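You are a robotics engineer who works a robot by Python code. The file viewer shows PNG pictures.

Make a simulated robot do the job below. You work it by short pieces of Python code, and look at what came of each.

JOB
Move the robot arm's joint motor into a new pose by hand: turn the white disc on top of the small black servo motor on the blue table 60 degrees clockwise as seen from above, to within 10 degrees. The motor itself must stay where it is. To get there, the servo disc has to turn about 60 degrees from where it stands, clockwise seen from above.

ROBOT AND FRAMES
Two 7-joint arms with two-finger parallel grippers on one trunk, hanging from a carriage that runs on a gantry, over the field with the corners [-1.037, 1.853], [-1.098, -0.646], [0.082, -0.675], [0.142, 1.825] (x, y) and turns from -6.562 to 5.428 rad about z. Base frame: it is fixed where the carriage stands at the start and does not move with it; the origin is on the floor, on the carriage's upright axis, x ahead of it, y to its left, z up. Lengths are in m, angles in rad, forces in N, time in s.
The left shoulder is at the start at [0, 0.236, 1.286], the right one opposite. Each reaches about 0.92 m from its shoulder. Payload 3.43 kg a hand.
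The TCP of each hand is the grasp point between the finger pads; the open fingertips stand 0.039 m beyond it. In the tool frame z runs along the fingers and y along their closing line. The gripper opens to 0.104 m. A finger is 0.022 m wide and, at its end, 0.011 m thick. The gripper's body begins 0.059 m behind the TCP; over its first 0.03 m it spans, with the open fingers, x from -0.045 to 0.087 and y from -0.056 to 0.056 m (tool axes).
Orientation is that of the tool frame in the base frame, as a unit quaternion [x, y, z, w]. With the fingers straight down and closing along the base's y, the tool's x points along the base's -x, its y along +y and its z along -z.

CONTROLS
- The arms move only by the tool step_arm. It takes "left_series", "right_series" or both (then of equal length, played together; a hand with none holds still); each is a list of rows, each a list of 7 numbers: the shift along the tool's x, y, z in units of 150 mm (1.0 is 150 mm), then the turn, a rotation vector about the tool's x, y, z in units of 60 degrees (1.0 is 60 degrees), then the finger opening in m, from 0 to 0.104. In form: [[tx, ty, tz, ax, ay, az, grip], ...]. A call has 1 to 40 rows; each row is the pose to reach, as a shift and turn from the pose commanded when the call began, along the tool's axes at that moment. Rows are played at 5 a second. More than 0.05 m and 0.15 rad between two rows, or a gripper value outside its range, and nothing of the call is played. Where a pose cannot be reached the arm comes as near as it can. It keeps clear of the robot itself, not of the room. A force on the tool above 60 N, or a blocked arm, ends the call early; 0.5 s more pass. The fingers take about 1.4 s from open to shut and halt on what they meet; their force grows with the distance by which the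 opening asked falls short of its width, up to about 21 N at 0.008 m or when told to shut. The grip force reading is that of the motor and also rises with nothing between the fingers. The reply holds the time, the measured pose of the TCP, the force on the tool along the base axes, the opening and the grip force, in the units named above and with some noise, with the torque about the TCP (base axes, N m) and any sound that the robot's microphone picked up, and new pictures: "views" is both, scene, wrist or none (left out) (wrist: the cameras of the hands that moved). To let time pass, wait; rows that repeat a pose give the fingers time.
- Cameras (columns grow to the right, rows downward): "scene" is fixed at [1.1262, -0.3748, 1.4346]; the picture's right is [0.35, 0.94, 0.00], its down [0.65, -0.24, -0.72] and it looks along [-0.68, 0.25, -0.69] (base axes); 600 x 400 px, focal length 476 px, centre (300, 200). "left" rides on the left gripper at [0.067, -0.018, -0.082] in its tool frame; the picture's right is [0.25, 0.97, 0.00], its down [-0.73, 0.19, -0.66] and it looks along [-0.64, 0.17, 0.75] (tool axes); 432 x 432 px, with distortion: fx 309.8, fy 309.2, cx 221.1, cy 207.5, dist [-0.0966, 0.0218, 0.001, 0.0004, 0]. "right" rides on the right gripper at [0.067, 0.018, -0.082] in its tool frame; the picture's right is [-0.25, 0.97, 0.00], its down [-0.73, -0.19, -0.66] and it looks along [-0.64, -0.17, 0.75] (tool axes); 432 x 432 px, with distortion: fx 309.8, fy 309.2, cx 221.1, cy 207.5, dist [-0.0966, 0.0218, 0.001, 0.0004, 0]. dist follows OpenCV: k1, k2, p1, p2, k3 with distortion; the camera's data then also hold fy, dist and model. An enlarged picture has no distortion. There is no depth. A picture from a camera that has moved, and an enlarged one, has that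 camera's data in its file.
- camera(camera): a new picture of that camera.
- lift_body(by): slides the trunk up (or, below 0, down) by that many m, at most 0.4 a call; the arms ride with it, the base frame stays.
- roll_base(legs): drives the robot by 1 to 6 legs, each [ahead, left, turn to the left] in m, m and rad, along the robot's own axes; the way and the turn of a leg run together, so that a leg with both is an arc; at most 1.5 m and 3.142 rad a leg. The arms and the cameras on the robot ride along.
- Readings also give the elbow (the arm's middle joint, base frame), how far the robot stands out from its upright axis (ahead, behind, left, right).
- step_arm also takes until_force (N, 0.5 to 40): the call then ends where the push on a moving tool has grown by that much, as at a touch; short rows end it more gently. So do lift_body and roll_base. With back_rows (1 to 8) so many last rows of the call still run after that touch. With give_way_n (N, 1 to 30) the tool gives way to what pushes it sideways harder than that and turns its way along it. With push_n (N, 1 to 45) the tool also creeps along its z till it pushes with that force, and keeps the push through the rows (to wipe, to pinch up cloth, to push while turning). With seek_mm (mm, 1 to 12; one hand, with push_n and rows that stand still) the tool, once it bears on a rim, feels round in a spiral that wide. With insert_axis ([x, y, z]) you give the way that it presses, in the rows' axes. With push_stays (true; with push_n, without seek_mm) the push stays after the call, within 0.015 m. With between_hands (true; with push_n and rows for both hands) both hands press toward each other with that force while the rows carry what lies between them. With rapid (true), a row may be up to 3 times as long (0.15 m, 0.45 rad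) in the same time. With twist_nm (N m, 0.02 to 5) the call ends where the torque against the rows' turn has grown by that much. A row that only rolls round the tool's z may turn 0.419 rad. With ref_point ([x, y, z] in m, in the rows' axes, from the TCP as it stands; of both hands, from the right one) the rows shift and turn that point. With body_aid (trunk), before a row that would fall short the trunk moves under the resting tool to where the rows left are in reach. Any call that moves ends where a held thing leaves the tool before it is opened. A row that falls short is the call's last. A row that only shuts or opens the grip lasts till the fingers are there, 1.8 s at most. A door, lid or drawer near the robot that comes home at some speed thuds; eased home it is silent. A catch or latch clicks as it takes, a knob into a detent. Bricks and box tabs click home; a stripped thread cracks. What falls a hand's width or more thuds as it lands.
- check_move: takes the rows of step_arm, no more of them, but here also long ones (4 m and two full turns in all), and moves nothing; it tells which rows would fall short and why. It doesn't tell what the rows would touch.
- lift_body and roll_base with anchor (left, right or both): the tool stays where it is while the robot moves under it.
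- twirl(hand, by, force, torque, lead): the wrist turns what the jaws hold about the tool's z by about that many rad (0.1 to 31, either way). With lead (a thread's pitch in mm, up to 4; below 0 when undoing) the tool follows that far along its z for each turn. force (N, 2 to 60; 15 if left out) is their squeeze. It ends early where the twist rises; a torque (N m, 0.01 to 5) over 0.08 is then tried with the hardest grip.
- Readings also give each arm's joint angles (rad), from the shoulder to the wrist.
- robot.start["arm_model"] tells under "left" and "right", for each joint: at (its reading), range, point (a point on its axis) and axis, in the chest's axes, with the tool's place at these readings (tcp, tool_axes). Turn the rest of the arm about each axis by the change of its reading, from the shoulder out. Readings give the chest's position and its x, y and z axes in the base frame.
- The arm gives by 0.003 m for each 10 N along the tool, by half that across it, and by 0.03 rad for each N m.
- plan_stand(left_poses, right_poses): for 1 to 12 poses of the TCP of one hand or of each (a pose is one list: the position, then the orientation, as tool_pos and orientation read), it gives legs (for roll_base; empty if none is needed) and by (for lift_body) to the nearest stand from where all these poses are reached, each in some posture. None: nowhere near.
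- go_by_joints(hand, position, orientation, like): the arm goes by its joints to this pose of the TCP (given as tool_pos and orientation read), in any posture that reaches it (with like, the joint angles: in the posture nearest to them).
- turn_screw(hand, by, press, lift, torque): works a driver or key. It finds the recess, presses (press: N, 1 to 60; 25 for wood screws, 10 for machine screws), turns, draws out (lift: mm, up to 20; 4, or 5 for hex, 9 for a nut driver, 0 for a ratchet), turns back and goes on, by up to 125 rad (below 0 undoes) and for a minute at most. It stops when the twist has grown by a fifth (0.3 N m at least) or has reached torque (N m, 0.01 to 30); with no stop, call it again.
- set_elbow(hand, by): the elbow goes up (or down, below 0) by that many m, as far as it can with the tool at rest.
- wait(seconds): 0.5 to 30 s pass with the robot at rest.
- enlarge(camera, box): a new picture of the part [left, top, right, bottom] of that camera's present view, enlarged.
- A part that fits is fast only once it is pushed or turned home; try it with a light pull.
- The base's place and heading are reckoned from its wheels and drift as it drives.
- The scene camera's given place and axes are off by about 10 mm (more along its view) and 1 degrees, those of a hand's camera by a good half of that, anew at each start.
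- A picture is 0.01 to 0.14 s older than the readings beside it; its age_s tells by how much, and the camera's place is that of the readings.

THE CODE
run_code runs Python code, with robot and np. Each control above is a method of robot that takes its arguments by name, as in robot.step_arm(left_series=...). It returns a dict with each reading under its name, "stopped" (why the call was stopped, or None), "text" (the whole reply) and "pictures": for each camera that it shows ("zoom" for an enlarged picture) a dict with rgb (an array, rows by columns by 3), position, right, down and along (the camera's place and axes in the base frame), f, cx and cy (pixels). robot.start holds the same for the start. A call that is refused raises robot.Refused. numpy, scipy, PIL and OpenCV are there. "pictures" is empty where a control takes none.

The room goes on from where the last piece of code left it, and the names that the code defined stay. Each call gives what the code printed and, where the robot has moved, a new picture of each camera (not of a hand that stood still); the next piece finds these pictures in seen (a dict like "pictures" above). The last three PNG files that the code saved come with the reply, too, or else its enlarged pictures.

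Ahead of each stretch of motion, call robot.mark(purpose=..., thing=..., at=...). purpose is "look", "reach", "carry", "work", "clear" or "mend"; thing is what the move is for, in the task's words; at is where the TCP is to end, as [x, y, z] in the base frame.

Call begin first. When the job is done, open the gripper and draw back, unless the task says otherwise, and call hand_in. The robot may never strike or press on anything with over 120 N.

Request:
begin()

```text
The code runs in /workdir/runs/start0.
time: 0.0
left_tool_pos: [0.4655, 0.0983, 1.0663]
left_orientation: [0.0, 1.0, -0.001, 0.0]
left_contact_force: [0.6, -0.7, 0.1]
left_ft_torque: [0.0, 0.0, 0.01]
left_finger_gap: 0.1039
left_grip_force: 0.1
left_joint angles: [-0.288, -0.185, 1.587, 0.66, 1.847, 2.861, 2.135]
left_elbow: [0.1292, 0.1998, 1.1345]
right_tool_pos: [0.4411, -0.3286, 1.0329]
right_orientation: [-0.001, 1.0, -0.001, 0.0]
right_contact_force: [0.1, -0.8, 0.3]
right_ft_torque: [0.03, 0.02, 0.01]
right_finger_gap: 0.1041
right_grip_force: 0.1
right_joint angles: [0.206, -0.394, 1.532, 0.922, 1.847, 2.861, 1.642]
right_elbow: [0.097, -0.2565, 1.1016]
trunk travel left (down, up): [-0.299, 0.341]
robot x, y, heading: [-0.0004, -0.0004, -0.002]
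stands out: [0.529, 0.139, 0.324, 0.394]
chest position: [0.0002, -0.0001, 1.2863]
chest axes: [[1.0, 0.0, 0.0], [0.0, 1.0, 0.0], [0.0, 0.0, 1.0]]
at 0 s; pictures: scene, right, left
```

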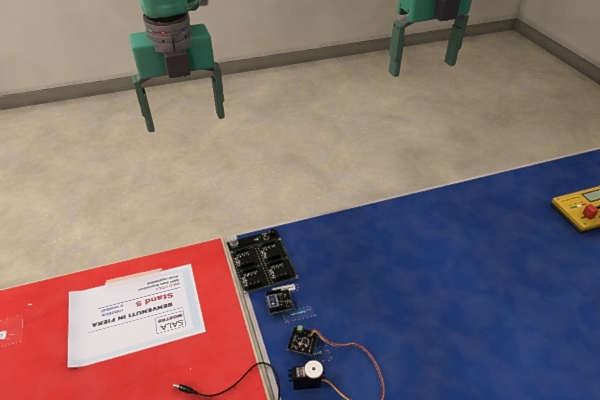

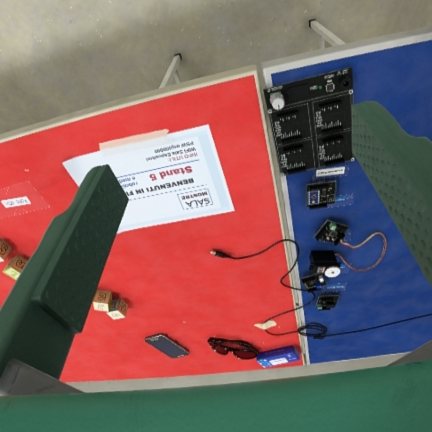

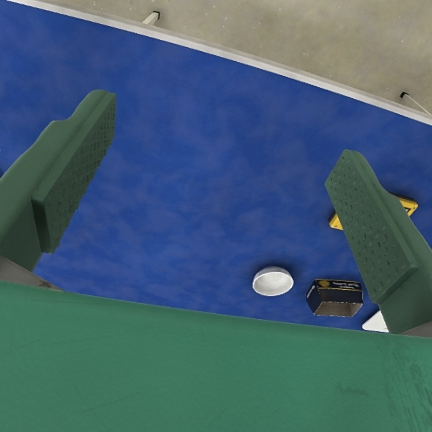

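```python
from PIL import Image
print(robot.start.keys())
for k,p in robot.start['pictures'].items():
    print(k,{a:b for a,b in p.items() if a!='rgb'})
z1=robot.enlarge(camera='scene',box=[270,335,360,400])
z2=robot.enlarge(camera='right',box=[290,235,370,315])
z3=robot.enlarge(camera='right',box=[240,190,410,360])
for i,z in enumerate([z1,z2,z3]):
    p=z['pictures']['zoom']; print({a:b for a,b in p.items() if a!='rgb'},p['rgb'].shape)
    Image.fromarray(p['rgb']).save(f'z{i}.png')
```

```text
dict_keys(['stopped', 'text', 'time', 'left_tool_pos', 'left_orientation', 'left_contact_force', 'left_ft_torque', 'left_finger_gap', 'left_grip_force', 'left_joint angles', 'left_elbow', 'right_tool_pos', 'right_orientation', 'right_contact_force', 'right_ft_torque', 'right_finger_gap', 'right_grip_force', 'right_joint angles', 'right_elbow', 'trunk travel left (down, up)', 'robot x, y, heading', 'stands out', 'chest position', 'chest axes', 'pictures', 'arm_model'])
scene {'position': array([ 1.1262, -0.3748,  1.4346]), 'right': array([0.3454, 0.9385, 0.    ]), 'down': array([ 0.6514, -0.2397, -0.7199]), 'along': array([-0.6756,  0.2486, -0.6941]), 'f': 475.9, 'cx': 300.0, 'cy': 200.0, 'age_s': 0.049}
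right {'position': array([ 0.3758, -0.3095,  1.1136]), 'right': array([0.2525, 0.9676, 0.0011]), 'down': array([ 0.7293, -0.191 ,  0.657 ]), 'along': array([ 0.6359, -0.1651, -0.7539]), 'f': 309.8, 'cx': 221.1, 'cy': 207.5, 'fy': 309.2, 'dist': array([-0.0966,  0.0218,  0.001 ,  0.0004,  0.    ]), 'model': 'radial', 'age_s': 0.047}
left {'position': array([0.3987, 0.0824, 1.1472]), 'right': array([-0.2529,  0.9675,  0.0019]), 'down': array([0.7296, 0.1894, 0.6571]), 'along': array([ 0.6353,  0.1676, -0.7538]), 'f': 309.8, 'cx': 221.1, 'cy': 207.5, 'fy': 309.2, 'dist': array([-0.0966,  0.0218,  0.001 ,  0.0004,  0.    ]), 'model': 'radial', 'age_s': 0.039}
{'position': array([ 1.1262, -0.3748,  1.4346]), 'right': array([0.3454, 0.9385, 0.    ]), 'down': array([ 0.6514, -0.2397, -0.7199]), 'along': array([-0.6756,  0.2486, -0.6941]), 'f': 2928.4, 'cx': 207.7, 'cy': -830.8, 'age_s': 0.049} (400, 600, 3)
{'position': array([ 0.3758, -0.3095,  1.1136]), 'right': array([0.2525, 0.9676, 0.0011]), 'down': array([ 0.7293, -0.191 ,  0.657 ]), 'along': array([ 0.6359, -0.1651, -0.7539]), 'f': 1583.2, 'cx': -354.0, 'cy': -138.8, 'age_s': 0.047} (432, 432, 3)
{'position': array([ 0.3758, -0.3095,  1.1136]), 'right': array([0.2525, 0.9676, 0.0011]), 'down': array([ 0.7293, -0.191 ,  0.657 ]), 'along': array([ 0.6359, -0.1651, -0.7539]), 'f': 740.1, 'cx': -45.3, 'cy': 45.0, 'age_s': 0.047} (432, 432, 3)
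at 0 s; pictures: z0.png, z1.png, z2.png
```

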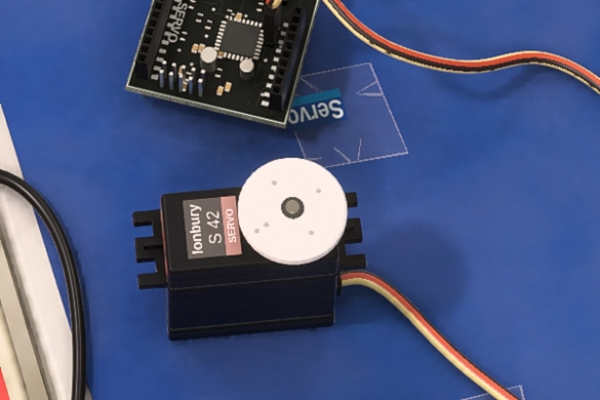

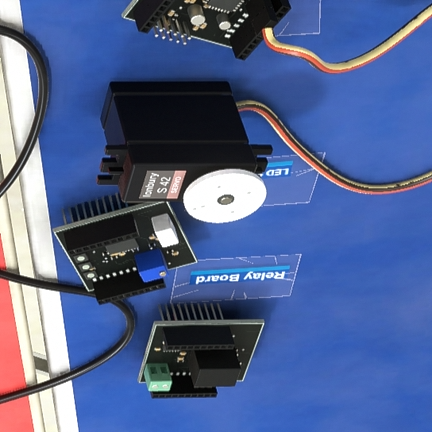

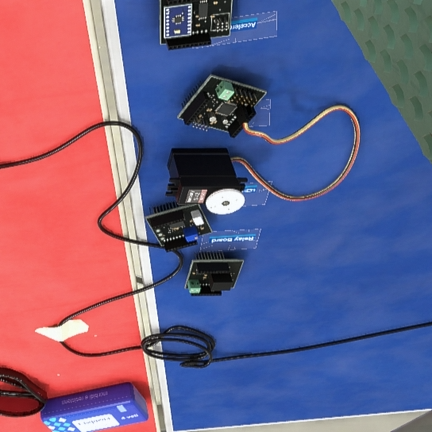

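```python
def ray(p,u,v):
    if 'dist' in p:
        import cv2
        K=np.array([[p['f'],0,p['cx']],[0,p['fy'],p['cy']],[0,0,1.]])
        x,y=cv2.undistortPoints(np.array([[[u,v]]],float),K,np.array(p['dist']))[0,0]
    else: x,y=(u-p['cx'])/p['f'],(v-p['cy'])/p['f']
    d=p['right']*x+p['down']*y+p['along']
    return np.array(p['position']),d/np.linalg.norm(d)
def tri(*rs):
    A=np.zeros((3,3));b=np.zeros(3)
    for o,d in rs:
        M=np.eye(3)-np.outer(d,d);A+=M;b+=M@o
    X=np.linalg.solve(A,b)
    return X,[np.linalg.norm(np.cross(X-o,d)) for o,d in rs]
def onz(p,u,v,z):
    o,d=ray(p,u,v);return o+d*(z-o[2])/d[2]
def proj(p,X):
    d=np.array(X)-p['position'];x=d@p['right']/(d@p['along']);y=d@p['down']/(d@p['along'])
    if 'dist' in p:
        k1,k2,p1,p2,k3=p['dist'];r=x*x+y*y;s=1+k1*r+k2*r*r
        x,y=x*s+2*p1*x*y+p2*(r+2*x*x),y*s+p1*(r+2*y*y)+2*p2*x*y
    return np.array([p['cx']+p['f']*x,p['cy']+p.get('fy',p['f'])*y])
np.set_printoptions(precision=4,suppress=True)
S0=z1['pictures']['zoom'];R0=z2['pictures']['zoom']
X,e=tri(ray(S0,292,207),ray(R0,226,199));print(X,e)
print('label',tri(ray(S0,214,227),ray(R0,163,185)))
zt=X[2]
for n,uv in dict(L=(238,210),R=(348,210),T=(292,158),B=(294,262)).items(): print(n,onz(S0,*uv,zt))
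for n,uv in dict(h1=(274,183),h2=(318,191),h3=(311,233),h4=(266,225),h5=(257,231)).items(): print(n,onz(S0,*uv,zt)-onz(S0,292,207,zt))
for z in [zt-.045,zt-.04]:
  print(z,[onz(S0,*uv,z) for uv in [(170,340),(333,325)]],[onz(R0,*uv,z) for uv in [(109,82),(227,81)]])
zs=robot.enlarge(camera='scene',box=[200,220,420,400])
Image.fromarray(zs['pictures']['zoom']['rgb']).save('z0.png')
print(robot.start['arm_model'])
```

```text
[ 0.8326 -0.2394  0.7954] [np.float64(0.006843797384144701), np.float64(0.006843797384144724)]
label (array([ 0.8285, -0.2574,  0.7895]), [np.float64(0.006363076332809835), np.float64(0.006363076332809829)])
L [ 0.8298 -0.2583  0.7954]
R [ 0.8385 -0.2346  0.7954]
T [ 0.8222 -0.242   0.7954]
B [ 0.8458 -0.2508  0.7954]
h1 [-0.0069 -0.0018  0.    ]
h2 [-0.0016  0.0071  0.    ]
h3 [0.0073 0.0018 0.    ]
h4 [ 0.002  -0.0072  0.    ]
h5 [ 0.0026 -0.0096  0.    ]
0.7503682391894064 [array([ 0.8338, -0.2768,  0.7504]), array([ 0.8438, -0.239 ,  0.7504])] [array([ 0.8211, -0.2594,  0.7504]), array([ 0.8309, -0.2198,  0.7504])]
0.7553682391894064 [array([ 0.8359, -0.2775,  0.7554]), array([ 0.8459, -0.24  ,  0.7554])] [array([ 0.8149, -0.2601,  0.7554]), array([ 0.8246, -0.2211,  0.7554])]
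{'left': {'at': [-0.28763, -0.18448, 1.58581, 0.65886, 1.84691, 2.8599, 2.13454], 'range': [[-1.8675, 1.8675], [-1.15192, 2.16421], [-0.45379, 1.65806], [0.03491, 2.56563], [-2.86234, 2.86234], [-2.86234, 2.86234], [-3.00197, 3.00197]], 'point': [[0.0, 0.2359, 0.1028], [0.0, 0.2359, 0.0], [-0.0284, 0.2443, -0.1589], [0.1305, 0.1973, -0.1492], [0.2494, 0.1621, -0.1257], [0.4661, 0.098, -0.0053], [0.4661, 0.098, -0.0753]], 'axis': [[0.0, 0.0, 1.0], [-0.2837, -0.9589, 0.0], [-0.2837, -0.9589, 0.0], [-0.2837, -0.9589, 0.0], [-0.8463, 0.2504, -0.4702], [-0.7319, 0.4628, 0.5001], [-0.0001, 0.0, 1.0]], 'slides': [False, False, False, False, False, False, False], 'tcp': [0.4661, 0.098, -0.2198], 'tool_axes': [[-1.0, 0.0002, -0.0001], [0.0001, 1.0, 0.0], [0.0001, 0.0, -1.0]]}, 'right': {'at': [0.2056, -0.39427, 1.53327, 0.92136, 1.84708, 2.8599, 1.64166], 'range': [[-1.8675, 1.8675], [-1.15192, 2.16421], [-0.45379, 1.65806], [0.03491, 2.56563], [-2.86234, 2.86234], [-2.86234, 2.86234], [-3.00197, 3.00197]], 'point': [[0.0, -0.2359, 0.1028], [0.0, -0.2359, 0.0], [-0.0608, -0.2232, -0.1493], [0.0983, -0.2564, -0.1829], [0.2197, -0.2817, -0.1593], [0.441, -0.3279, -0.0389], [0.441, -0.3278, -0.1089]], 'axis': [[0.0, 0.0, -1.0], [-0.2041, -0.9789, 0.0], [-0.2041, -0.9789, 0.0], [-0.2041, -0.9789, 0.0], [0.864, -0.1801, 0.4703], [0.8639, 0.0612, -0.5], [0.0002, 0.0001, -1.0]], 'slides': [False, False, False, False, False, False, False], 'tcp': [0.441, -0.3278, -0.2534], 'tool_axes': [[-1.0, 0.0001, -0.0002], [0.0001, 1.0, 0.0001], [0.0002, 0.0001, -1.0]]}}
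at 0 s; pictures: z0.png
```

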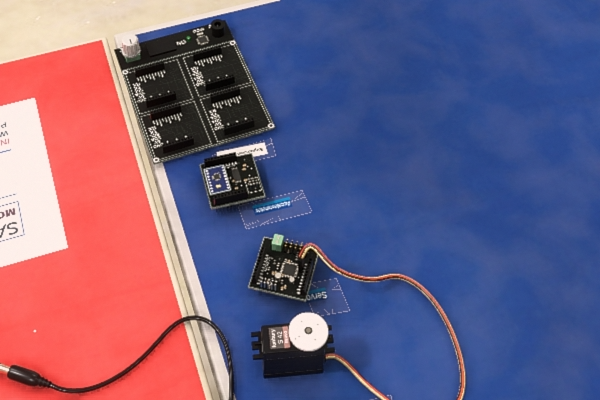

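```python
def zoom(cam,box,name=None):
    p=robot.enlarge(camera=cam,box=box)['pictures']['zoom']
    if name: Image.fromarray(p['rgb']).save(name)
    return p
G1=zoom('scene',[75,0,285,140],'z0.png')
G2=zoom('scene',[360,0,495,90],'z1.png')
G3=zoom('scene',[120,55,240,135],'z2.png')
```

```text
at 0 s; pictures: z0.png, z1.png, z2.png
```

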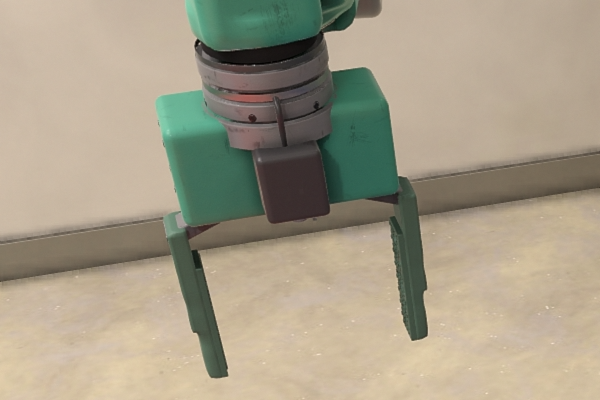

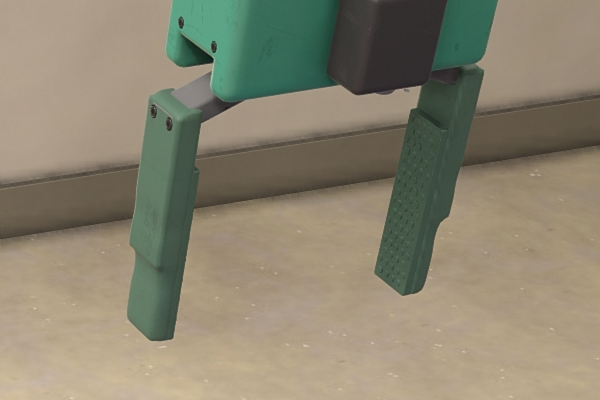

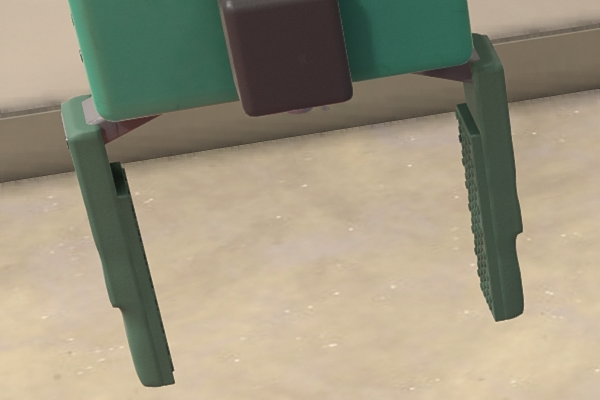

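```python
from scipy.spatial.transform import Rotation as Rot
from scipy.optimize import least_squares
def down(yaw): return Rot.from_euler('z',yaw,degrees=True)*Rot.from_quat([0,1,0,0])
poses=[[0.833,-0.24,z]+list(down(y).as_quat()) for z,y in [(0.92,20),(0.835,20),(0.835,-10),(0.835,-42),(0.95,-42)]]
r=robot.plan_stand(right_poses=poses);print(r['text'])
AM=robot.start['arm_model']
def fk(h,q):
    m=AM[h];T=np.eye(4)
    for i in range(7):
        R=Rot.from_rotvec(np.array(m['axis'][i])*(q[i]-m['at'][i])).as_matrix();p=np.array(m['point'][i])
        A=np.eye(4);A[:3,:3]=R;A[:3,3]=p-R@p;T=T@A
    return T[:3,:3]@np.array(m['tcp'])+T[:3,3],T[:3,:3]@np.array(m['tool_axes']).T
def ik(h,P,R,base,q0=None):
    x,y,th,z=base;Rb=Rot.from_euler('z',th).as_matrix()
    p=Rb.T@(np.array(P)-[x,y,z]);Rr=Rb.T@R.as_matrix();m=AM[h];rg=np.array(m['range'])
    q0=np.array(m['at']) if q0 is None else q0
    def f(q):
        a,b=fk(h,q);return np.r_[a-p,0.3*Rot.from_matrix(b@Rr.T).as_rotvec(),1e-3*(q-q0)]
    s=least_squares(f,np.clip(q0,rg[:,0]+1e-3,rg[:,1]-1e-3),bounds=(rg[:,0],rg[:,1]));return s.x,np.linalg.norm(s.fun[:6])
for th in [25,35,45]:
    q=None
    for ps in poses:
        q,e=ik('right',ps[:3],Rot.from_quat(ps[3:]),(0.08,-0.03,np.radians(th),1.286),q);print(th,q,round(e,4))
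Sref=zoom('scene',[265,334,364,400],'z0.png')
Rref=zoom('right',[292,232,364,304],'z1.png')
Fopen=robot.camera(camera='right')['pictures']['right']
FL=zoom('right',[40,140,160,260]);FR=zoom('right',[312,80,432,200])
Image.fromarray(np.hstack([FL['rgb'],FR['rgb']])).save('z2.png')
```

```text
legs: [[0.0953, 0.0068, 0.0], [0.0, 0.0, 1.047]]
by: -0.1
25 [0.4306 0.7544 0.4436 0.4465 2.4704 2.0173 2.1273] 0.0
25 [0.4306 0.8944 0.1654 0.3732 2.6144 1.7219 2.2712] 0.0
25 [0.4306 0.8996 0.1298 0.4151 2.6076 1.7371 2.7881] 0.0
25 [ 0.4678  0.8738 -0.2278  1.0219  2.45    2.1037  3.002 ] 0.0592
25 [ 0.4346  0.9956 -0.2278  1.0634  2.285   2.3249  3.002 ] 0.0094
35 [0.6381 0.4918 0.6812 0.5476 2.4055 2.1326 2.0294] 0.0
35 [0.6381 0.5495 0.4845 0.5087 2.5452 1.8714 2.1691] 0.0
35 [0.6381 0.5581 0.4436 0.5524 2.5373 1.8876 2.6848] 0.0
35 [ 0.6617  0.7793 -0.2274  1.1512  2.4079  2.1542  3.002 ] 0.0355
35 [ 0.6381  0.8258 -0.1406  1.2238  2.1879  2.4594  2.8939] 0.0
45 [0.859  0.3055 0.8315 0.6301 2.3608 2.2065 1.9383] 0.0
45 [0.859  0.3432 0.6497 0.605  2.5061 1.9496 2.0836] 0.0
45 [0.8591 0.3544 0.6052 0.6504 2.4971 1.9669 2.5982] 0.0
45 [ 0.869   0.6871 -0.226   1.27    2.3868  2.1737  3.002 ] 0.0139
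45 [ 0.8591  0.6999 -0.0955  1.3715  2.0738  2.6044  2.7333] 0.0
at 0 s; pictures: scene, z0.png, z1.png, z2.png
```

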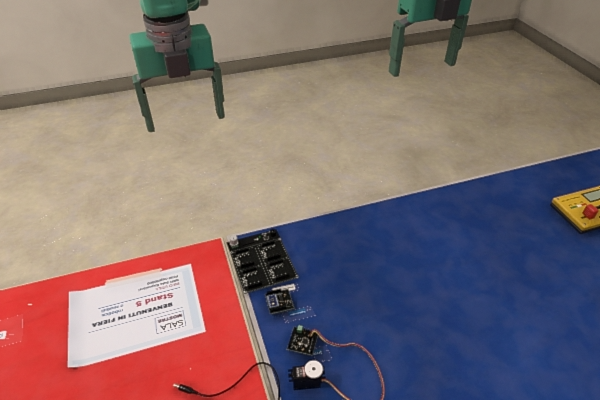

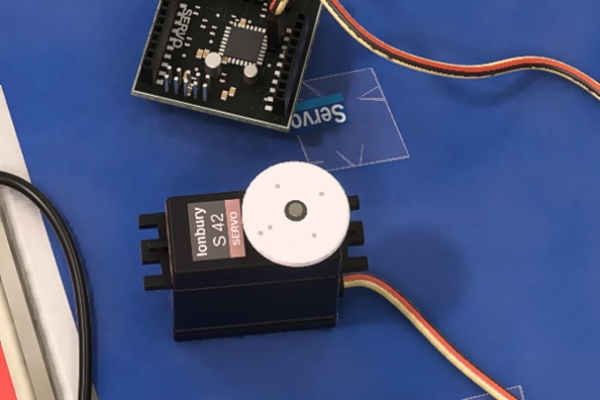

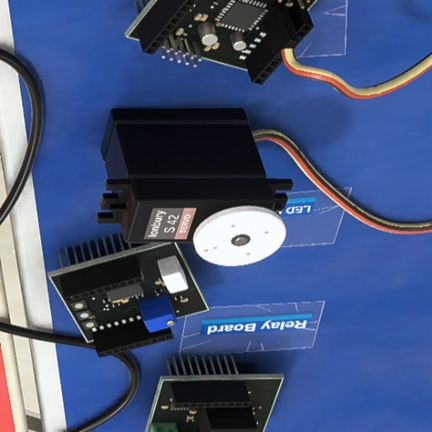

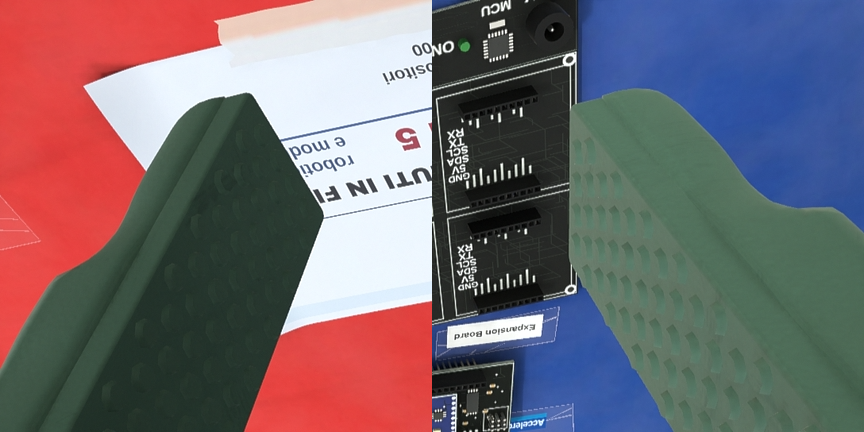

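```python
th=np.radians(46);tgt=np.array([0.078,-0.24])
q=None
for z,y in [(0.92,62),(0.835,62),(0.835,30),(0.835,-3),(0.95,-3)]:
    q,e=ik('right',[0.833,-0.24,z],down(y),(*tgt,th,1.286),q);print(q,round(e,4))
M=np.array([[np.sin(th),-(1-np.cos(th))],[1-np.cos(th),np.sin(th)]])/th
leg=list(np.linalg.solve(M,tgt))+[th];print(leg)
robot.mark(purpose='reach',thing='white disc on the servo motor',at=[0.833,-0.24,0.85])
r=robot.roll_base(legs=[[float(v) for v in leg]]);print(r['text'])
```

```text
[0.5299 0.4212 0.763  0.5449 2.3976 2.1458 1.5887] 0.0
[0.5299 0.4708 0.5703 0.515  2.5359 1.8903 1.7269] 0.0
[0.53   0.4802 0.5251 0.564  2.5268 1.9088 2.2762] 0.0
[0.53   0.4913 0.4792 0.611  2.5181 1.9261 2.8435] 0.0
[0.53   0.4375 0.7564 0.6077 2.3246 2.2636 2.65  ] 0.0
[np.float64(-0.022577594138793778), np.float64(-0.25827914700014204), np.float64(0.8028514559173916)]
time: 2.8
left_tool_pos: [0.3355, 0.1541, 1.0651]
left_orientation: [-0.388, 0.922, 0.0, 0.0]
left_contact_force: [-0.2, -0.8, 0.2]
left_ft_torque: [-0.02, -0.01, 0.01]
left_finger_gap: 0.1039
left_grip_force: 0.1
left_joint angles: [-0.288, -0.185, 1.587, 0.66, 1.847, 2.861, 2.135]
left_elbow: [0.0313, -0.0196, 1.1328]
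right_tool_pos: [0.6222, -0.1604, 1.0337]
right_orientation: [-0.388, 0.922, 0.0, 0.0]
right_contact_force: [-0.4, 0.0, 0.5]
right_ft_torque: [0.01, 0.0, 0.02]
right_finger_gap: 0.1041
right_grip_force: 0.0
right_joint angles: [0.206, -0.394, 1.534, 0.922, 1.847, 2.861, 1.642]
right_elbow: [0.3314, -0.3558, 1.1041]
trunk travel left (down, up): [-0.299, 0.341]
robot x, y, heading: [0.0778, -0.2449, 0.797]
stands out: [0.529, 0.139, 0.324, 0.394]
chest position: [0.0787, -0.2466, 1.285]
chest axes: [[0.6984, 0.7157, 0.0], [-0.7157, 0.6984, -0.0001], [-0.0001, 0.0001, 1.0]]
at 3 s; pictures: scene, right, left
```

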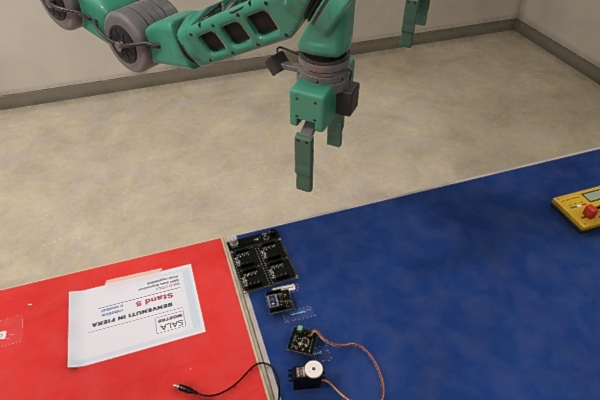

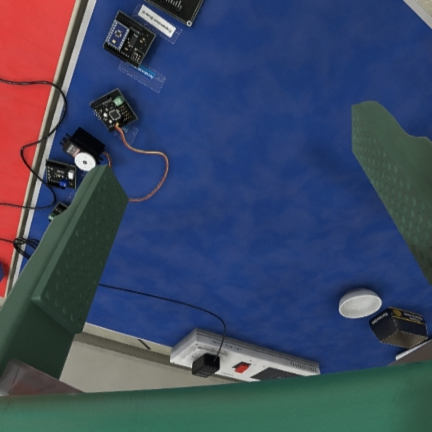

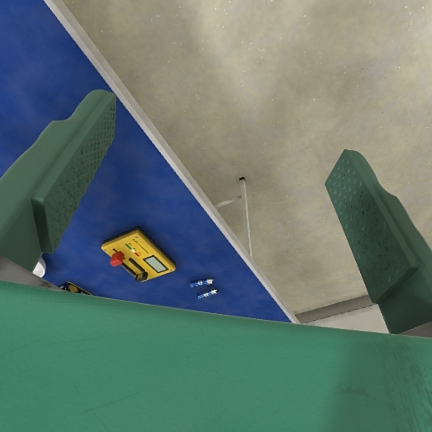

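```python
last=r
R1=zoom('right',[48,112,120,184],'z0.png')
print({a:b for a,b in R1.items() if a!='rgb'})
print(proj(R1,X))
```

```text
{'position': array([ 0.5641, -0.1967,  1.1133]), 'right': array([-0.5163,  0.8564, -0.0015]), 'down': array([0.6448, 0.3899, 0.6575]), 'along': array([ 0.5636,  0.3385, -0.7534]), 'f': 1715.5, 'cx': 998.2, 'cy': 558.2, 'age_s': 0.029}
[201.8098 318.6046]
at 3 s; pictures: z0.png
```

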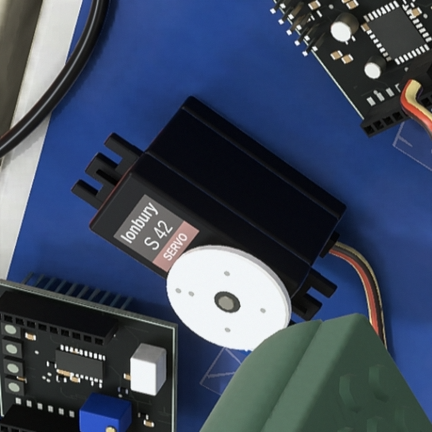

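```python
print(tri(ray(R1,227,302),ray(R0,226,199)))
print(tri(ray(R1,227,302),ray(S0,292,207)))
print(tri(ray(R1,227,302),ray(S0,292,207),ray(R0,226,199)))
print('foot',tri(ray(R1,191,96),ray(R0,109,82)),tri(ray(R1,346,204),ray(R0,227,81)))
def pose(r,h='right'): return np.array(r[h+'_tool_pos']),Rot.from_quat(r[h+'_orientation'])
def rows_to(P0,R0_,P1,R1_,g0,g1,n):
    d=R0_.inv().apply(np.array(P1)-P0)/0.15;w=(R0_.inv()*R1_).as_rotvec()/np.radians(60);out=[]
    for i in range(1,n+1):
        t=i/n;s=t*t*(3-2*t)
        out.append([float(v) for v in (*d*s,*w*s,g0+(g1-g0)*min(1,t*1.3))])
    return out
P,Rr=pose(last)
# open finger corners in tool frame
P00,R00=pose(robot.start)
def ony(p,u,v,y,P,R):
    o,d=ray(p,u,v);o=R.inv().apply(o-P);d=R.inv().apply(d);return o+d*(y-o[1])/d[1]
print([ony(FL,*uv,-.052,P00,R00) for uv in [(250,94),(323,215),(245,430),(60,430)]])
print([ony(FR,uv[0]-432,uv[1],.052,P00,R00) for uv in [(572,104),(570,258),(685,430)]])
rows=rows_to(P,Rr,[0.83,-0.237,0.905],down(62),0.104,0.04,12)
print(robot.check_move(right_series=rows)['text'])
```

```text
(array([ 0.8159, -0.2349,  0.8077]), [np.float64(0.0007262541482966049), np.float64(0.0007262541482966982)])
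(array([ 0.8306, -0.2408,  0.7875]), [np.float64(0.004132336782440602), np.float64(0.004132336782440587)])
(array([ 0.831 , -0.2382,  0.793 ]), [np.float64(0.0033978550473241836), np.float64(0.00758055438215302), np.float64(0.006803010985587293)])
foot (array([ 0.8014, -0.2609,  0.7656]), [np.float64(0.0009360484039280892), np.float64(0.0009360484039282298)]) (array([ 0.8084, -0.2236,  0.7678]), [np.float64(0.0007610773284265235), np.float64(0.0007610773284264195)])
[array([ 0.0024, -0.052 ,  0.0408]), array([-0.0197, -0.052 ,  0.041 ]), array([-0.0194, -0.052 ,  0.0001]), array([ 0.0046, -0.052 , -0.0186])]
[array([0.0143, 0.052 , 0.0195]), array([-0.0037,  0.052 ,  0.019 ]), array([-0.003,  0.052, -0.012])]
every row is in reach
at 3 s; pictures: scene
```

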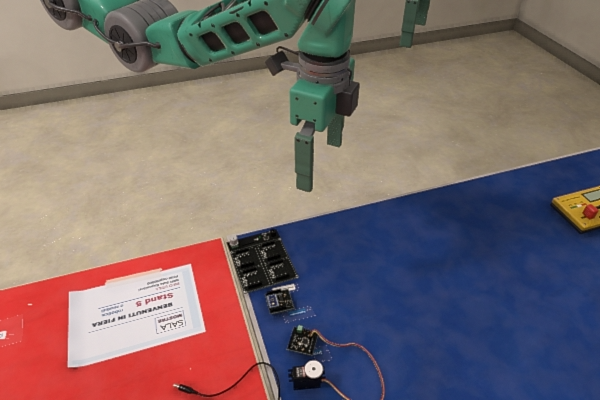

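```python
pose1=pose(last)
T1=[0.822,-0.238,0.905]
rows=rows_to(P,Rr,T1,down(62),0.104,0.038,12)
robot.mark(purpose='reach',thing='white disc on the servo motor',at=T1)
r=robot.step_arm(right_series=rows,views='both');print(r['text']);last=r
```

```text
time: 5.6
left_tool_pos: [0.3355, 0.1541, 1.0651]
left_orientation: [-0.388, 0.922, 0.0, 0.0]
left_contact_force: [-0.5, 0.9, -0.4]
left_ft_torque: [0.01, -0.01, 0.02]
left_finger_gap: 0.1039
left_grip_force: 0.1
left_joint angles: [-0.288, -0.183, 1.588, 0.656, 1.845, 2.861, 2.133]
left_elbow: [0.03, -0.0164, 1.1374]
right_tool_pos: [0.8233, -0.2383, 0.9025]
right_orientation: [-0.513, 0.858, -0.003, 0.0]
right_contact_force: [-0.1, 0.0, -0.2]
right_ft_torque: [-0.02, 0.01, -0.02]
right_finger_gap: 0.0379
right_grip_force: 0.1
right_joint angles: [0.503, 0.367, 0.799, 0.539, 2.416, 2.108, 1.635]
right_elbow: [0.4595, -0.3462, 1.1049]
right joints allow a turn about the tool's z of: [1.396, -4.712]
trunk travel left (down, up): [-0.299, 0.341]
robot x, y, heading: [0.0779, -0.2451, 0.797]
stands out: [0.585, 0.101, 0.324, 0.586]
chest position: [0.0794, -0.2478, 1.2847]
chest axes: [[0.6982, 0.7159, 0.0001], [-0.7159, 0.6982, -0.0001], [-0.0001, 0.0, 1.0]]
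at 6 s; pictures: scene, right
```

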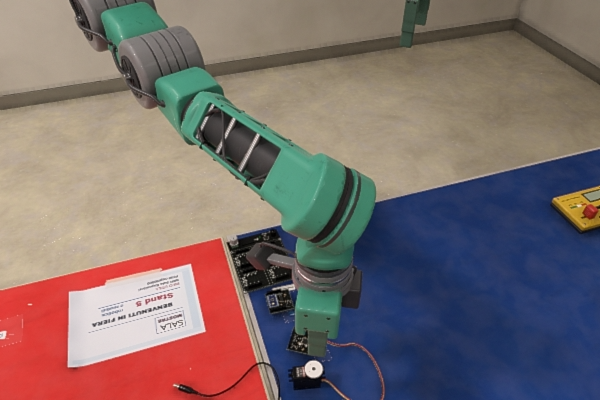

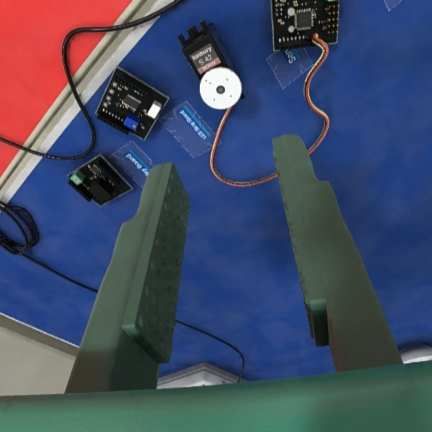

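```python
pose2=pose(last)
R2=zoom('right',[165,15,265,115],'z0.png')
FL2=zoom('right',[130,150,202,222]);FR2=zoom('right',[255,125,327,197])
FL2b=zoom('right',[110,300,182,372]);FR2b=zoom('right',[285,285,357,357])
Image.fromarray(np.vstack([np.hstack([FL2['rgb'],FR2['rgb']]),np.hstack([FL2b['rgb'],FR2b['rgb']])])).point(lambda v:min(255,v*1.6)).save('z1.png')
S2=zoom('scene',[255,320,375,400],'z2.png')
```

```text
at 6 s; pictures: z0.png, z1.png, z2.png
```

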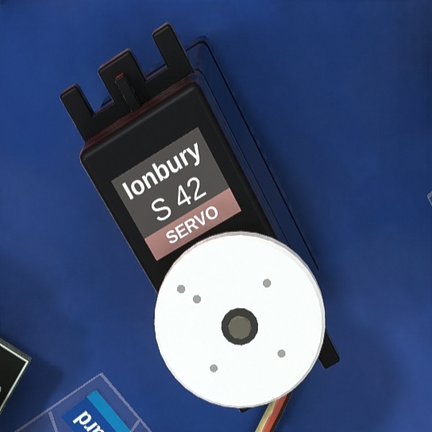

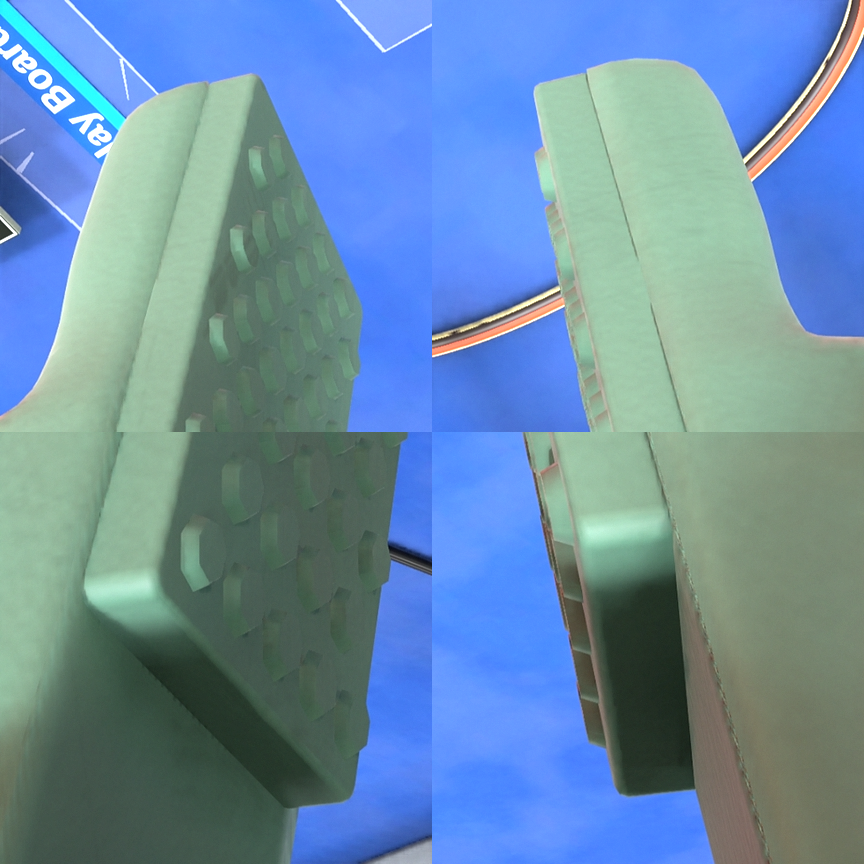

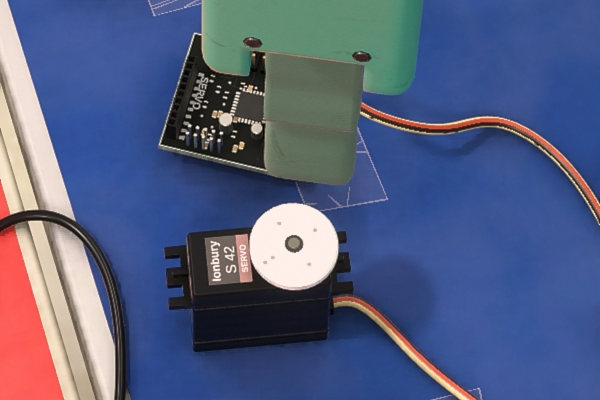

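```python
pose0=(P00,R00)
def corr(p,ps,c):
    P,R=ps;q=dict(p);dR=Rot.from_rotvec(R.apply(c[3:6]))
    q['position']=p['position']+R.apply(c[:3])
    for k in('right','down','along'): q[k]=dR.apply(p[k])
    return q
for p,ps in[(R0,pose0),(FL,pose0),(R1,pose1),(R2,pose2),(FL2,pose2)]: print(ps[1].inv().apply(p['position']-ps[0]),ps[1].inv().apply(p['along']))
fo=[(FL,pose0,.104,-1,1,0,(251,93)),(FL,pose0,.104,-1,-1,0,(324,215)),(FR,pose0,.104,1,1,0,(140,104)),(FR,pose0,.104,1,-1,0,(138,258)),
(FL2,pose2,.038,-1,1,0,(256,72)),(FL2,pose2,.038,-1,-1,0,(362,310)),(FR2,pose2,.038,1,1,0,(102,84)),
(FL2b,pose2,.038,-1,1,1,(158,158)),(FL2b,pose2,.038,-1,-1,1,(352,372)),(FR2b,pose2,.038,1,1,1,(149,96)),(FR2b,pose2,.038,1,-1,1,(186,366))]
pts={'c':[(R0,pose0,(226,199)),(R1,pose1,(227,302)),(R2,pose2,(239.5,326.5))],
'h5':[(R1,pose1,(178,291)),(R2,pose2,(180.5,289))],
'h2':[(R1,pose1,(263,310.5)),(R2,pose2,(281.5,353.5))],
'la':[(R1,pose1,(145,194)),(R2,pose2,(197,127))],
'lb':[(R1,pose1,(113,236)),(R2,pose2,(108,167))],
'lc':[(R1,pose1,(199,231)),(R2,pose2,(241,210))],
'foot':[(R0,pose0,(109,82)),(R1,pose1,(191,96)),(R2,pose2,(205,35))]}
names=list(pts)
def res(v):
    c=v[:6];z0,z1,w,L,b,wr=v[6:12];o=[]
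    for p,ps,g,sy,sx,root,uv in fo:
        z=(z0 if g>.1 else z1)-L*root
        o+=list((proj(corr(p,ps,c),ps[0]+ps[1].apply([sx*(wr if root else w)/2,sy*(g/2+b),z]))-uv)/3)
    for i,n in enumerate(names):
        for p,ps,uv in pts[n]:
            o+=list((proj(corr(p,ps,c),v[12+3*i:15+3*i])-uv)/(12 if ps is pose0 else 6 if ps is pose1 else 3))
    o+=list(c[:3]/.005)+list(c[3:]/.012)+[(z0-.039)/.002,(b-.0004)/.0005,(w-.021)/.002]
    return np.array(o)
v0=np.r_[np.zeros(6),.039,.055,.021,.06,0,.021,np.tile([.82,-.24,.8],len(names))]
s=least_squares(res,v0,x_scale=1e-3);v=s.x;sd=np.sqrt(np.diag(np.linalg.inv(s.jac.T@s.jac)))
print(v[:12],sd[:12],s.fun.round(1),sep='\n')
for i,n in enumerate(names): print(n,v[12+3*i:15+3*i],sd[12+3*i:15+3*i],pose2[1].inv().apply(v[12+3*i:15+3*i]-pose2[0]))
```

```text
[ 0.0653  0.0191 -0.0807] [-0.6356 -0.1649  0.7542]
[ 0.0653  0.0191 -0.0807] [-0.6356 -0.1649  0.7542]
[ 0.0666  0.0162 -0.0796] [-0.636  -0.1663  0.7534]
[ 0.0672  0.0167 -0.0828] [-0.6364 -0.1642  0.7537]
[ 0.0672  0.0167 -0.0828] [-0.6364 -0.1642  0.7537]
[0.0038 0.0019 0.0033 0.0215 0.0021 0.0208 0.0385 0.0262 0.0217 0.0706
 0.0014 0.0222]
[0.0006 0.0003 0.0019 0.0016 0.0033 0.0023 0.0019 0.0019 0.0003 0.0005
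 0.0002 0.0003]
[-6.  -0.1 -4.2  0.3 -5.1 -0.9 -3.8  0.5  2.7  0.6  2.7 -0.3  3.3  0.1
 -1.6 -2.4  1.4 -2.1 -0.4  3.3  1.8  0.4  0.5  0.6  0.4  0.2 -0.1 -0.2
  0.2  0.4 -0.  -0.1  0.1  0.3 -0.  -0.1  0.4  0.6 -0.1 -0.2 -0.3 -0.5
  0.   0.2  0.3  0.5 -0.  -0.2  0.8  0.6  0.7  0.5 -0.2 -0.3  0.8  0.4
  0.7  1.8  0.2  1.7 -0.2  2.   0.4]
c [ 0.8231 -0.247   0.7987] [0.0009 0.0007 0.0031] [ 0.0074 -0.0034  0.1038]
h5 [ 0.8252 -0.2568  0.7997] [0.0009 0.0007 0.0033] [ 0.0151 -0.0099  0.1029]
h2 [ 0.8212 -0.2399  0.7991] [0.0009 0.0008 0.0032] [0.002  0.0016 0.1034]
la [ 0.8099 -0.2691  0.7934] [0.0007 0.0006 0.0033] [ 0.0331 -0.0022  0.1093]
lb [ 0.8225 -0.274   0.7935] [0.0009 0.0006 0.0034] [ 0.0315 -0.0156  0.1092]
lc [ 0.8129 -0.2573  0.7935] [0.0008 0.0006 0.0032] [0.0213 0.0007 0.1091]
foot [ 0.8068 -0.273   0.7575] [0.0007 0.0006 0.0034] [ 0.038  -0.0012  0.1451]
at 6 s; pictures: none, as the robot has not moved
```

```python
Cn=np.array([0.067,0.018,-0.082])
def camR(p): return Rot.from_matrix(np.array([p['right'],p['down'],p['along']]).T)
Rc=Rot.concatenate([ps[1].inv()*camR(p) for p,ps in[(R0,pose0),(R1,pose1),(R2,pose2)]]).mean()
def cpose(p):
    R=camR(p)*Rc.inv();return p['position']-R.apply(Cn),R
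for p in(R0,R1,R2): print(cpose(p)[0],cpose(p)[1].as_quat())
def res(v):
    c=v[:6];z0,z1,w,L,b,wr=v[6:12];o=[]
    for p,ps,g,sy,sx,root,uv in fo:
        ps=cpose(p);z=(z0 if g>.1 else z1)-L*root
        o+=list((proj(corr(p,ps,c),ps[0]+ps[1].apply([sx*(wr if root else w)/2,sy*(g/2+b),z]))-uv)/3)
    for i,n in enumerate(names):
        for p,ps,uv in pts[n]:
            o+=list((proj(corr(p,cpose(p),c),v[12+3*i:15+3*i])-uv)/(12 if ps is pose0 else 6 if ps is pose1 else 3))
    o+=list(c[:3]/.005)+list(c[3:]/.012)+[(z0-.039)/.002,(b-.0004)/.0007,(w-.021)/.002]
    return np.array(o)
s=least_squares(res,v0,x_scale=1e-3);v=s.x;sd=np.sqrt(np.diag(np.linalg.inv(s.jac.T@s.jac)))
print(v[:12],sd[:12],s.fun.round(1),sep='\n')
c2=cpose(R2)
for i,n in enumerate(names): print(n,v[12+3*i:15+3*i],sd[12+3*i:15+3*i],c2[1].inv().apply(v[12+3*i:15+3*i]-c2[0]))
```

```text
[ 0.4428 -0.3275  1.0316] [ 0.0002 -1.      0.0001  0.0001]
[ 0.6239 -0.1615  1.0313] [ 0.3886 -0.9214  0.0014 -0.0005]
[ 0.8243 -0.239   0.9033] [ 0.5132 -0.8583  0.0024  0.0001]
[ 0.0014 -0.0009  0.0048  0.0087  0.0072  0.0139  0.0382  0.0261  0.0211
  0.069   0.0006  0.0213]
[0.0007 0.0003 0.0019 0.0016 0.0034 0.0023 0.0019 0.0019 0.0003 0.0005
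 0.0002 0.0003]
[-0.9 -0.3 -0.4 -0.2 -0.6 -0.  -0.3  0.3  0.5  0.2  0.1 -0.1 -0.8  0.2
 -0.9 -1.5  0.8 -0.4  0.   1.9  1.1 -0.5 -0.2  0.1  0.2  0.3 -0.  -0.1
  0.1  0.3 -0.  -0.1  0.1  0.3 -0.  -0.1  0.1  0.2 -0.  -0.1 -0.6 -0.9
  0.1  0.3  0.1  0.3 -0.  -0.1 -0.1  0.1  0.1  0.1 -0.  -0.   0.3 -0.2
  1.   0.7  0.6  1.2 -0.4  0.3  0.1]
c [ 0.8252 -0.2443  0.7915] [0.0008 0.0007 0.0032] [ 0.0039 -0.0029  0.1118]
h5 [ 0.8277 -0.2543  0.7916] [0.0009 0.0007 0.0033] [ 0.0115 -0.0098  0.1118]
h2 [ 0.8233 -0.237   0.7916] [0.0008 0.0008 0.0032] [-0.0016  0.0022  0.1117]
la [ 0.8119 -0.267   0.7854] [0.0007 0.0006 0.0033] [ 0.0302 -0.0019  0.118 ]
lb [ 0.825  -0.272   0.7849] [0.0009 0.0006 0.0035] [ 0.0284 -0.0158  0.1186]
lc [ 0.8148 -0.2549  0.7857] [0.0008 0.0007 0.0033] [0.0182 0.0012 0.1176]
foot [ 0.808  -0.2711  0.7502] [0.0007 0.0006 0.0034] [ 0.0356 -0.0002  0.1532]
at 6 s; pictures: none, as the robot has not moved
```

```python
def lin(d,w,g0,g1,n):
    out=[]
    for i in range(1,n+1):
        t=i/n;s=t*t*(3-2*t)
        out.append([float(x) for x in (*(np.array(d)*s/.15),*(np.array(w)*s/60),g0+(g1-g0)*t)])
    return out
d=np.array([0.0039,-0.0029,0.078])
robot.mark(purpose='reach',thing='white disc on the servo motor',at=[float(x) for x in c2[0]+c2[1].apply(d)])
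r=robot.step_arm(right_series=lin(d,[0,0,0],.032,.032,6),views='both');print(r['text']);last=r
pose3=pose(r)
R3=zoom('right',[150,60,310,220],'z0.png')
S3=zoom('scene',[265,334,364,400],'z1.png')
print(cpose(R3)[0],cpose(R3)[1].as_quat(),proj(corr(R3,cpose(R3),v[:6]),v[12:15]))
```

```text
time: 7.2
left_tool_pos: [0.3354, 0.1541, 1.0647]
left_orientation: [-0.388, 0.922, 0.0, 0.0]
left_contact_force: [0.5, 0.2, 0.0]
left_ft_torque: [0.0, -0.01, 0.02]
left_finger_gap: 0.1039
left_grip_force: 0.1
left_joint angles: [-0.288, -0.185, 1.583, 0.661, 1.848, 2.859, 2.136]
left_elbow: [0.03, -0.0164, 1.1374]
right_tool_pos: [0.8248, -0.244, 0.8241]
right_orientation: [-0.513, 0.858, -0.002, -0.001]
right_contact_force: [-0.4, 0.3, -0.5]
right_ft_torque: [-0.02, -0.03, -0.04]
right_finger_gap: 0.0322
right_grip_force: 0.0
right_joint angles: [0.511, 0.431, 0.604, 0.503, 2.545, 1.864, 1.756]
right_elbow: [0.4641, -0.3505, 1.0881]
right joints allow a turn about the tool's z of: [1.222, -4.712]
trunk travel left (down, up): [-0.299, 0.341]
robot x, y, heading: [0.0779, -0.2451, 0.797]
stands out: [0.586, 0.102, 0.324, 0.591]
chest position: [0.0805, -0.2478, 1.2863]
chest axes: [[0.6982, 0.7159, 0.0001], [-0.7159, 0.6982, -0.0001], [-0.0001, 0.0, 1.0]]
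[ 0.8254 -0.2439  0.8231] [ 0.5134 -0.8581  0.0034  0.0013] [209.5194 284.772 ]
at 7 s; pictures: scene, right, z0.png, z1.png
```

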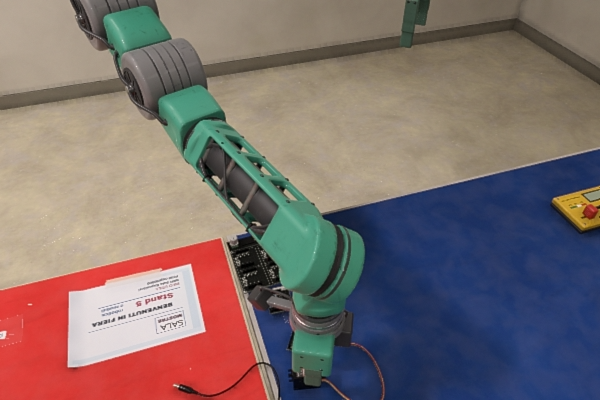

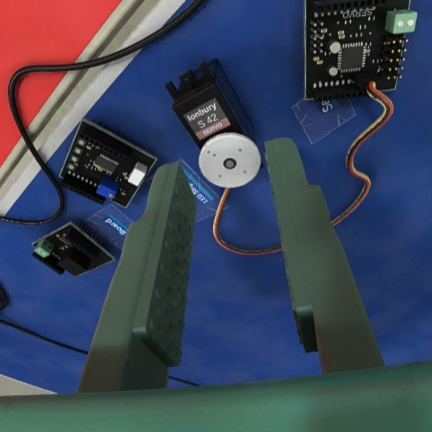

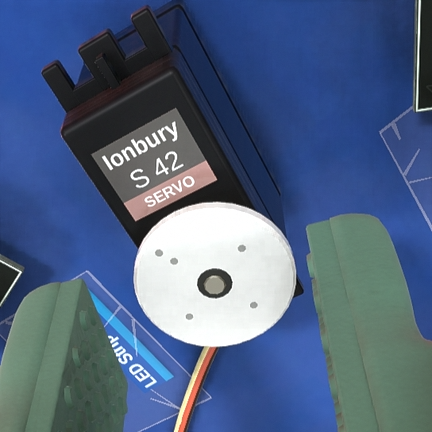

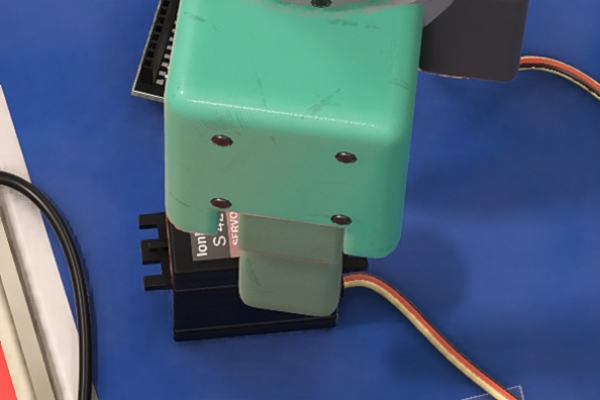

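```python
D3=zoom('right',[192,118,268,194])
FL3=zoom('right',[140,150,212,222]);FR3=zoom('right',[247,125,319,197])
L3=zoom('right',[160,62,244,146])
Image.fromarray(np.vstack([np.hstack([FL3['rgb'],FR3['rgb']]),np.hstack([D3['rgb'],L3['rgb']])])).save('z0.png')
Image.fromarray(D3['rgb']).resize((864,864),Image.LANCZOS).save('z1.png')
Image.fromarray(Rref['rgb']).crop((90,90,310,280)).resize((880,760),Image.LANCZOS).point(lambda v:255*(v/255)**0.55).save('z2.png')
print(D3['position'],R3['position'])
```

```text
[ 0.7778 -0.2938  0.9054] [ 0.7778 -0.2938  0.9054]
at 7 s; pictures: z0.png, z1.png, z2.png
```

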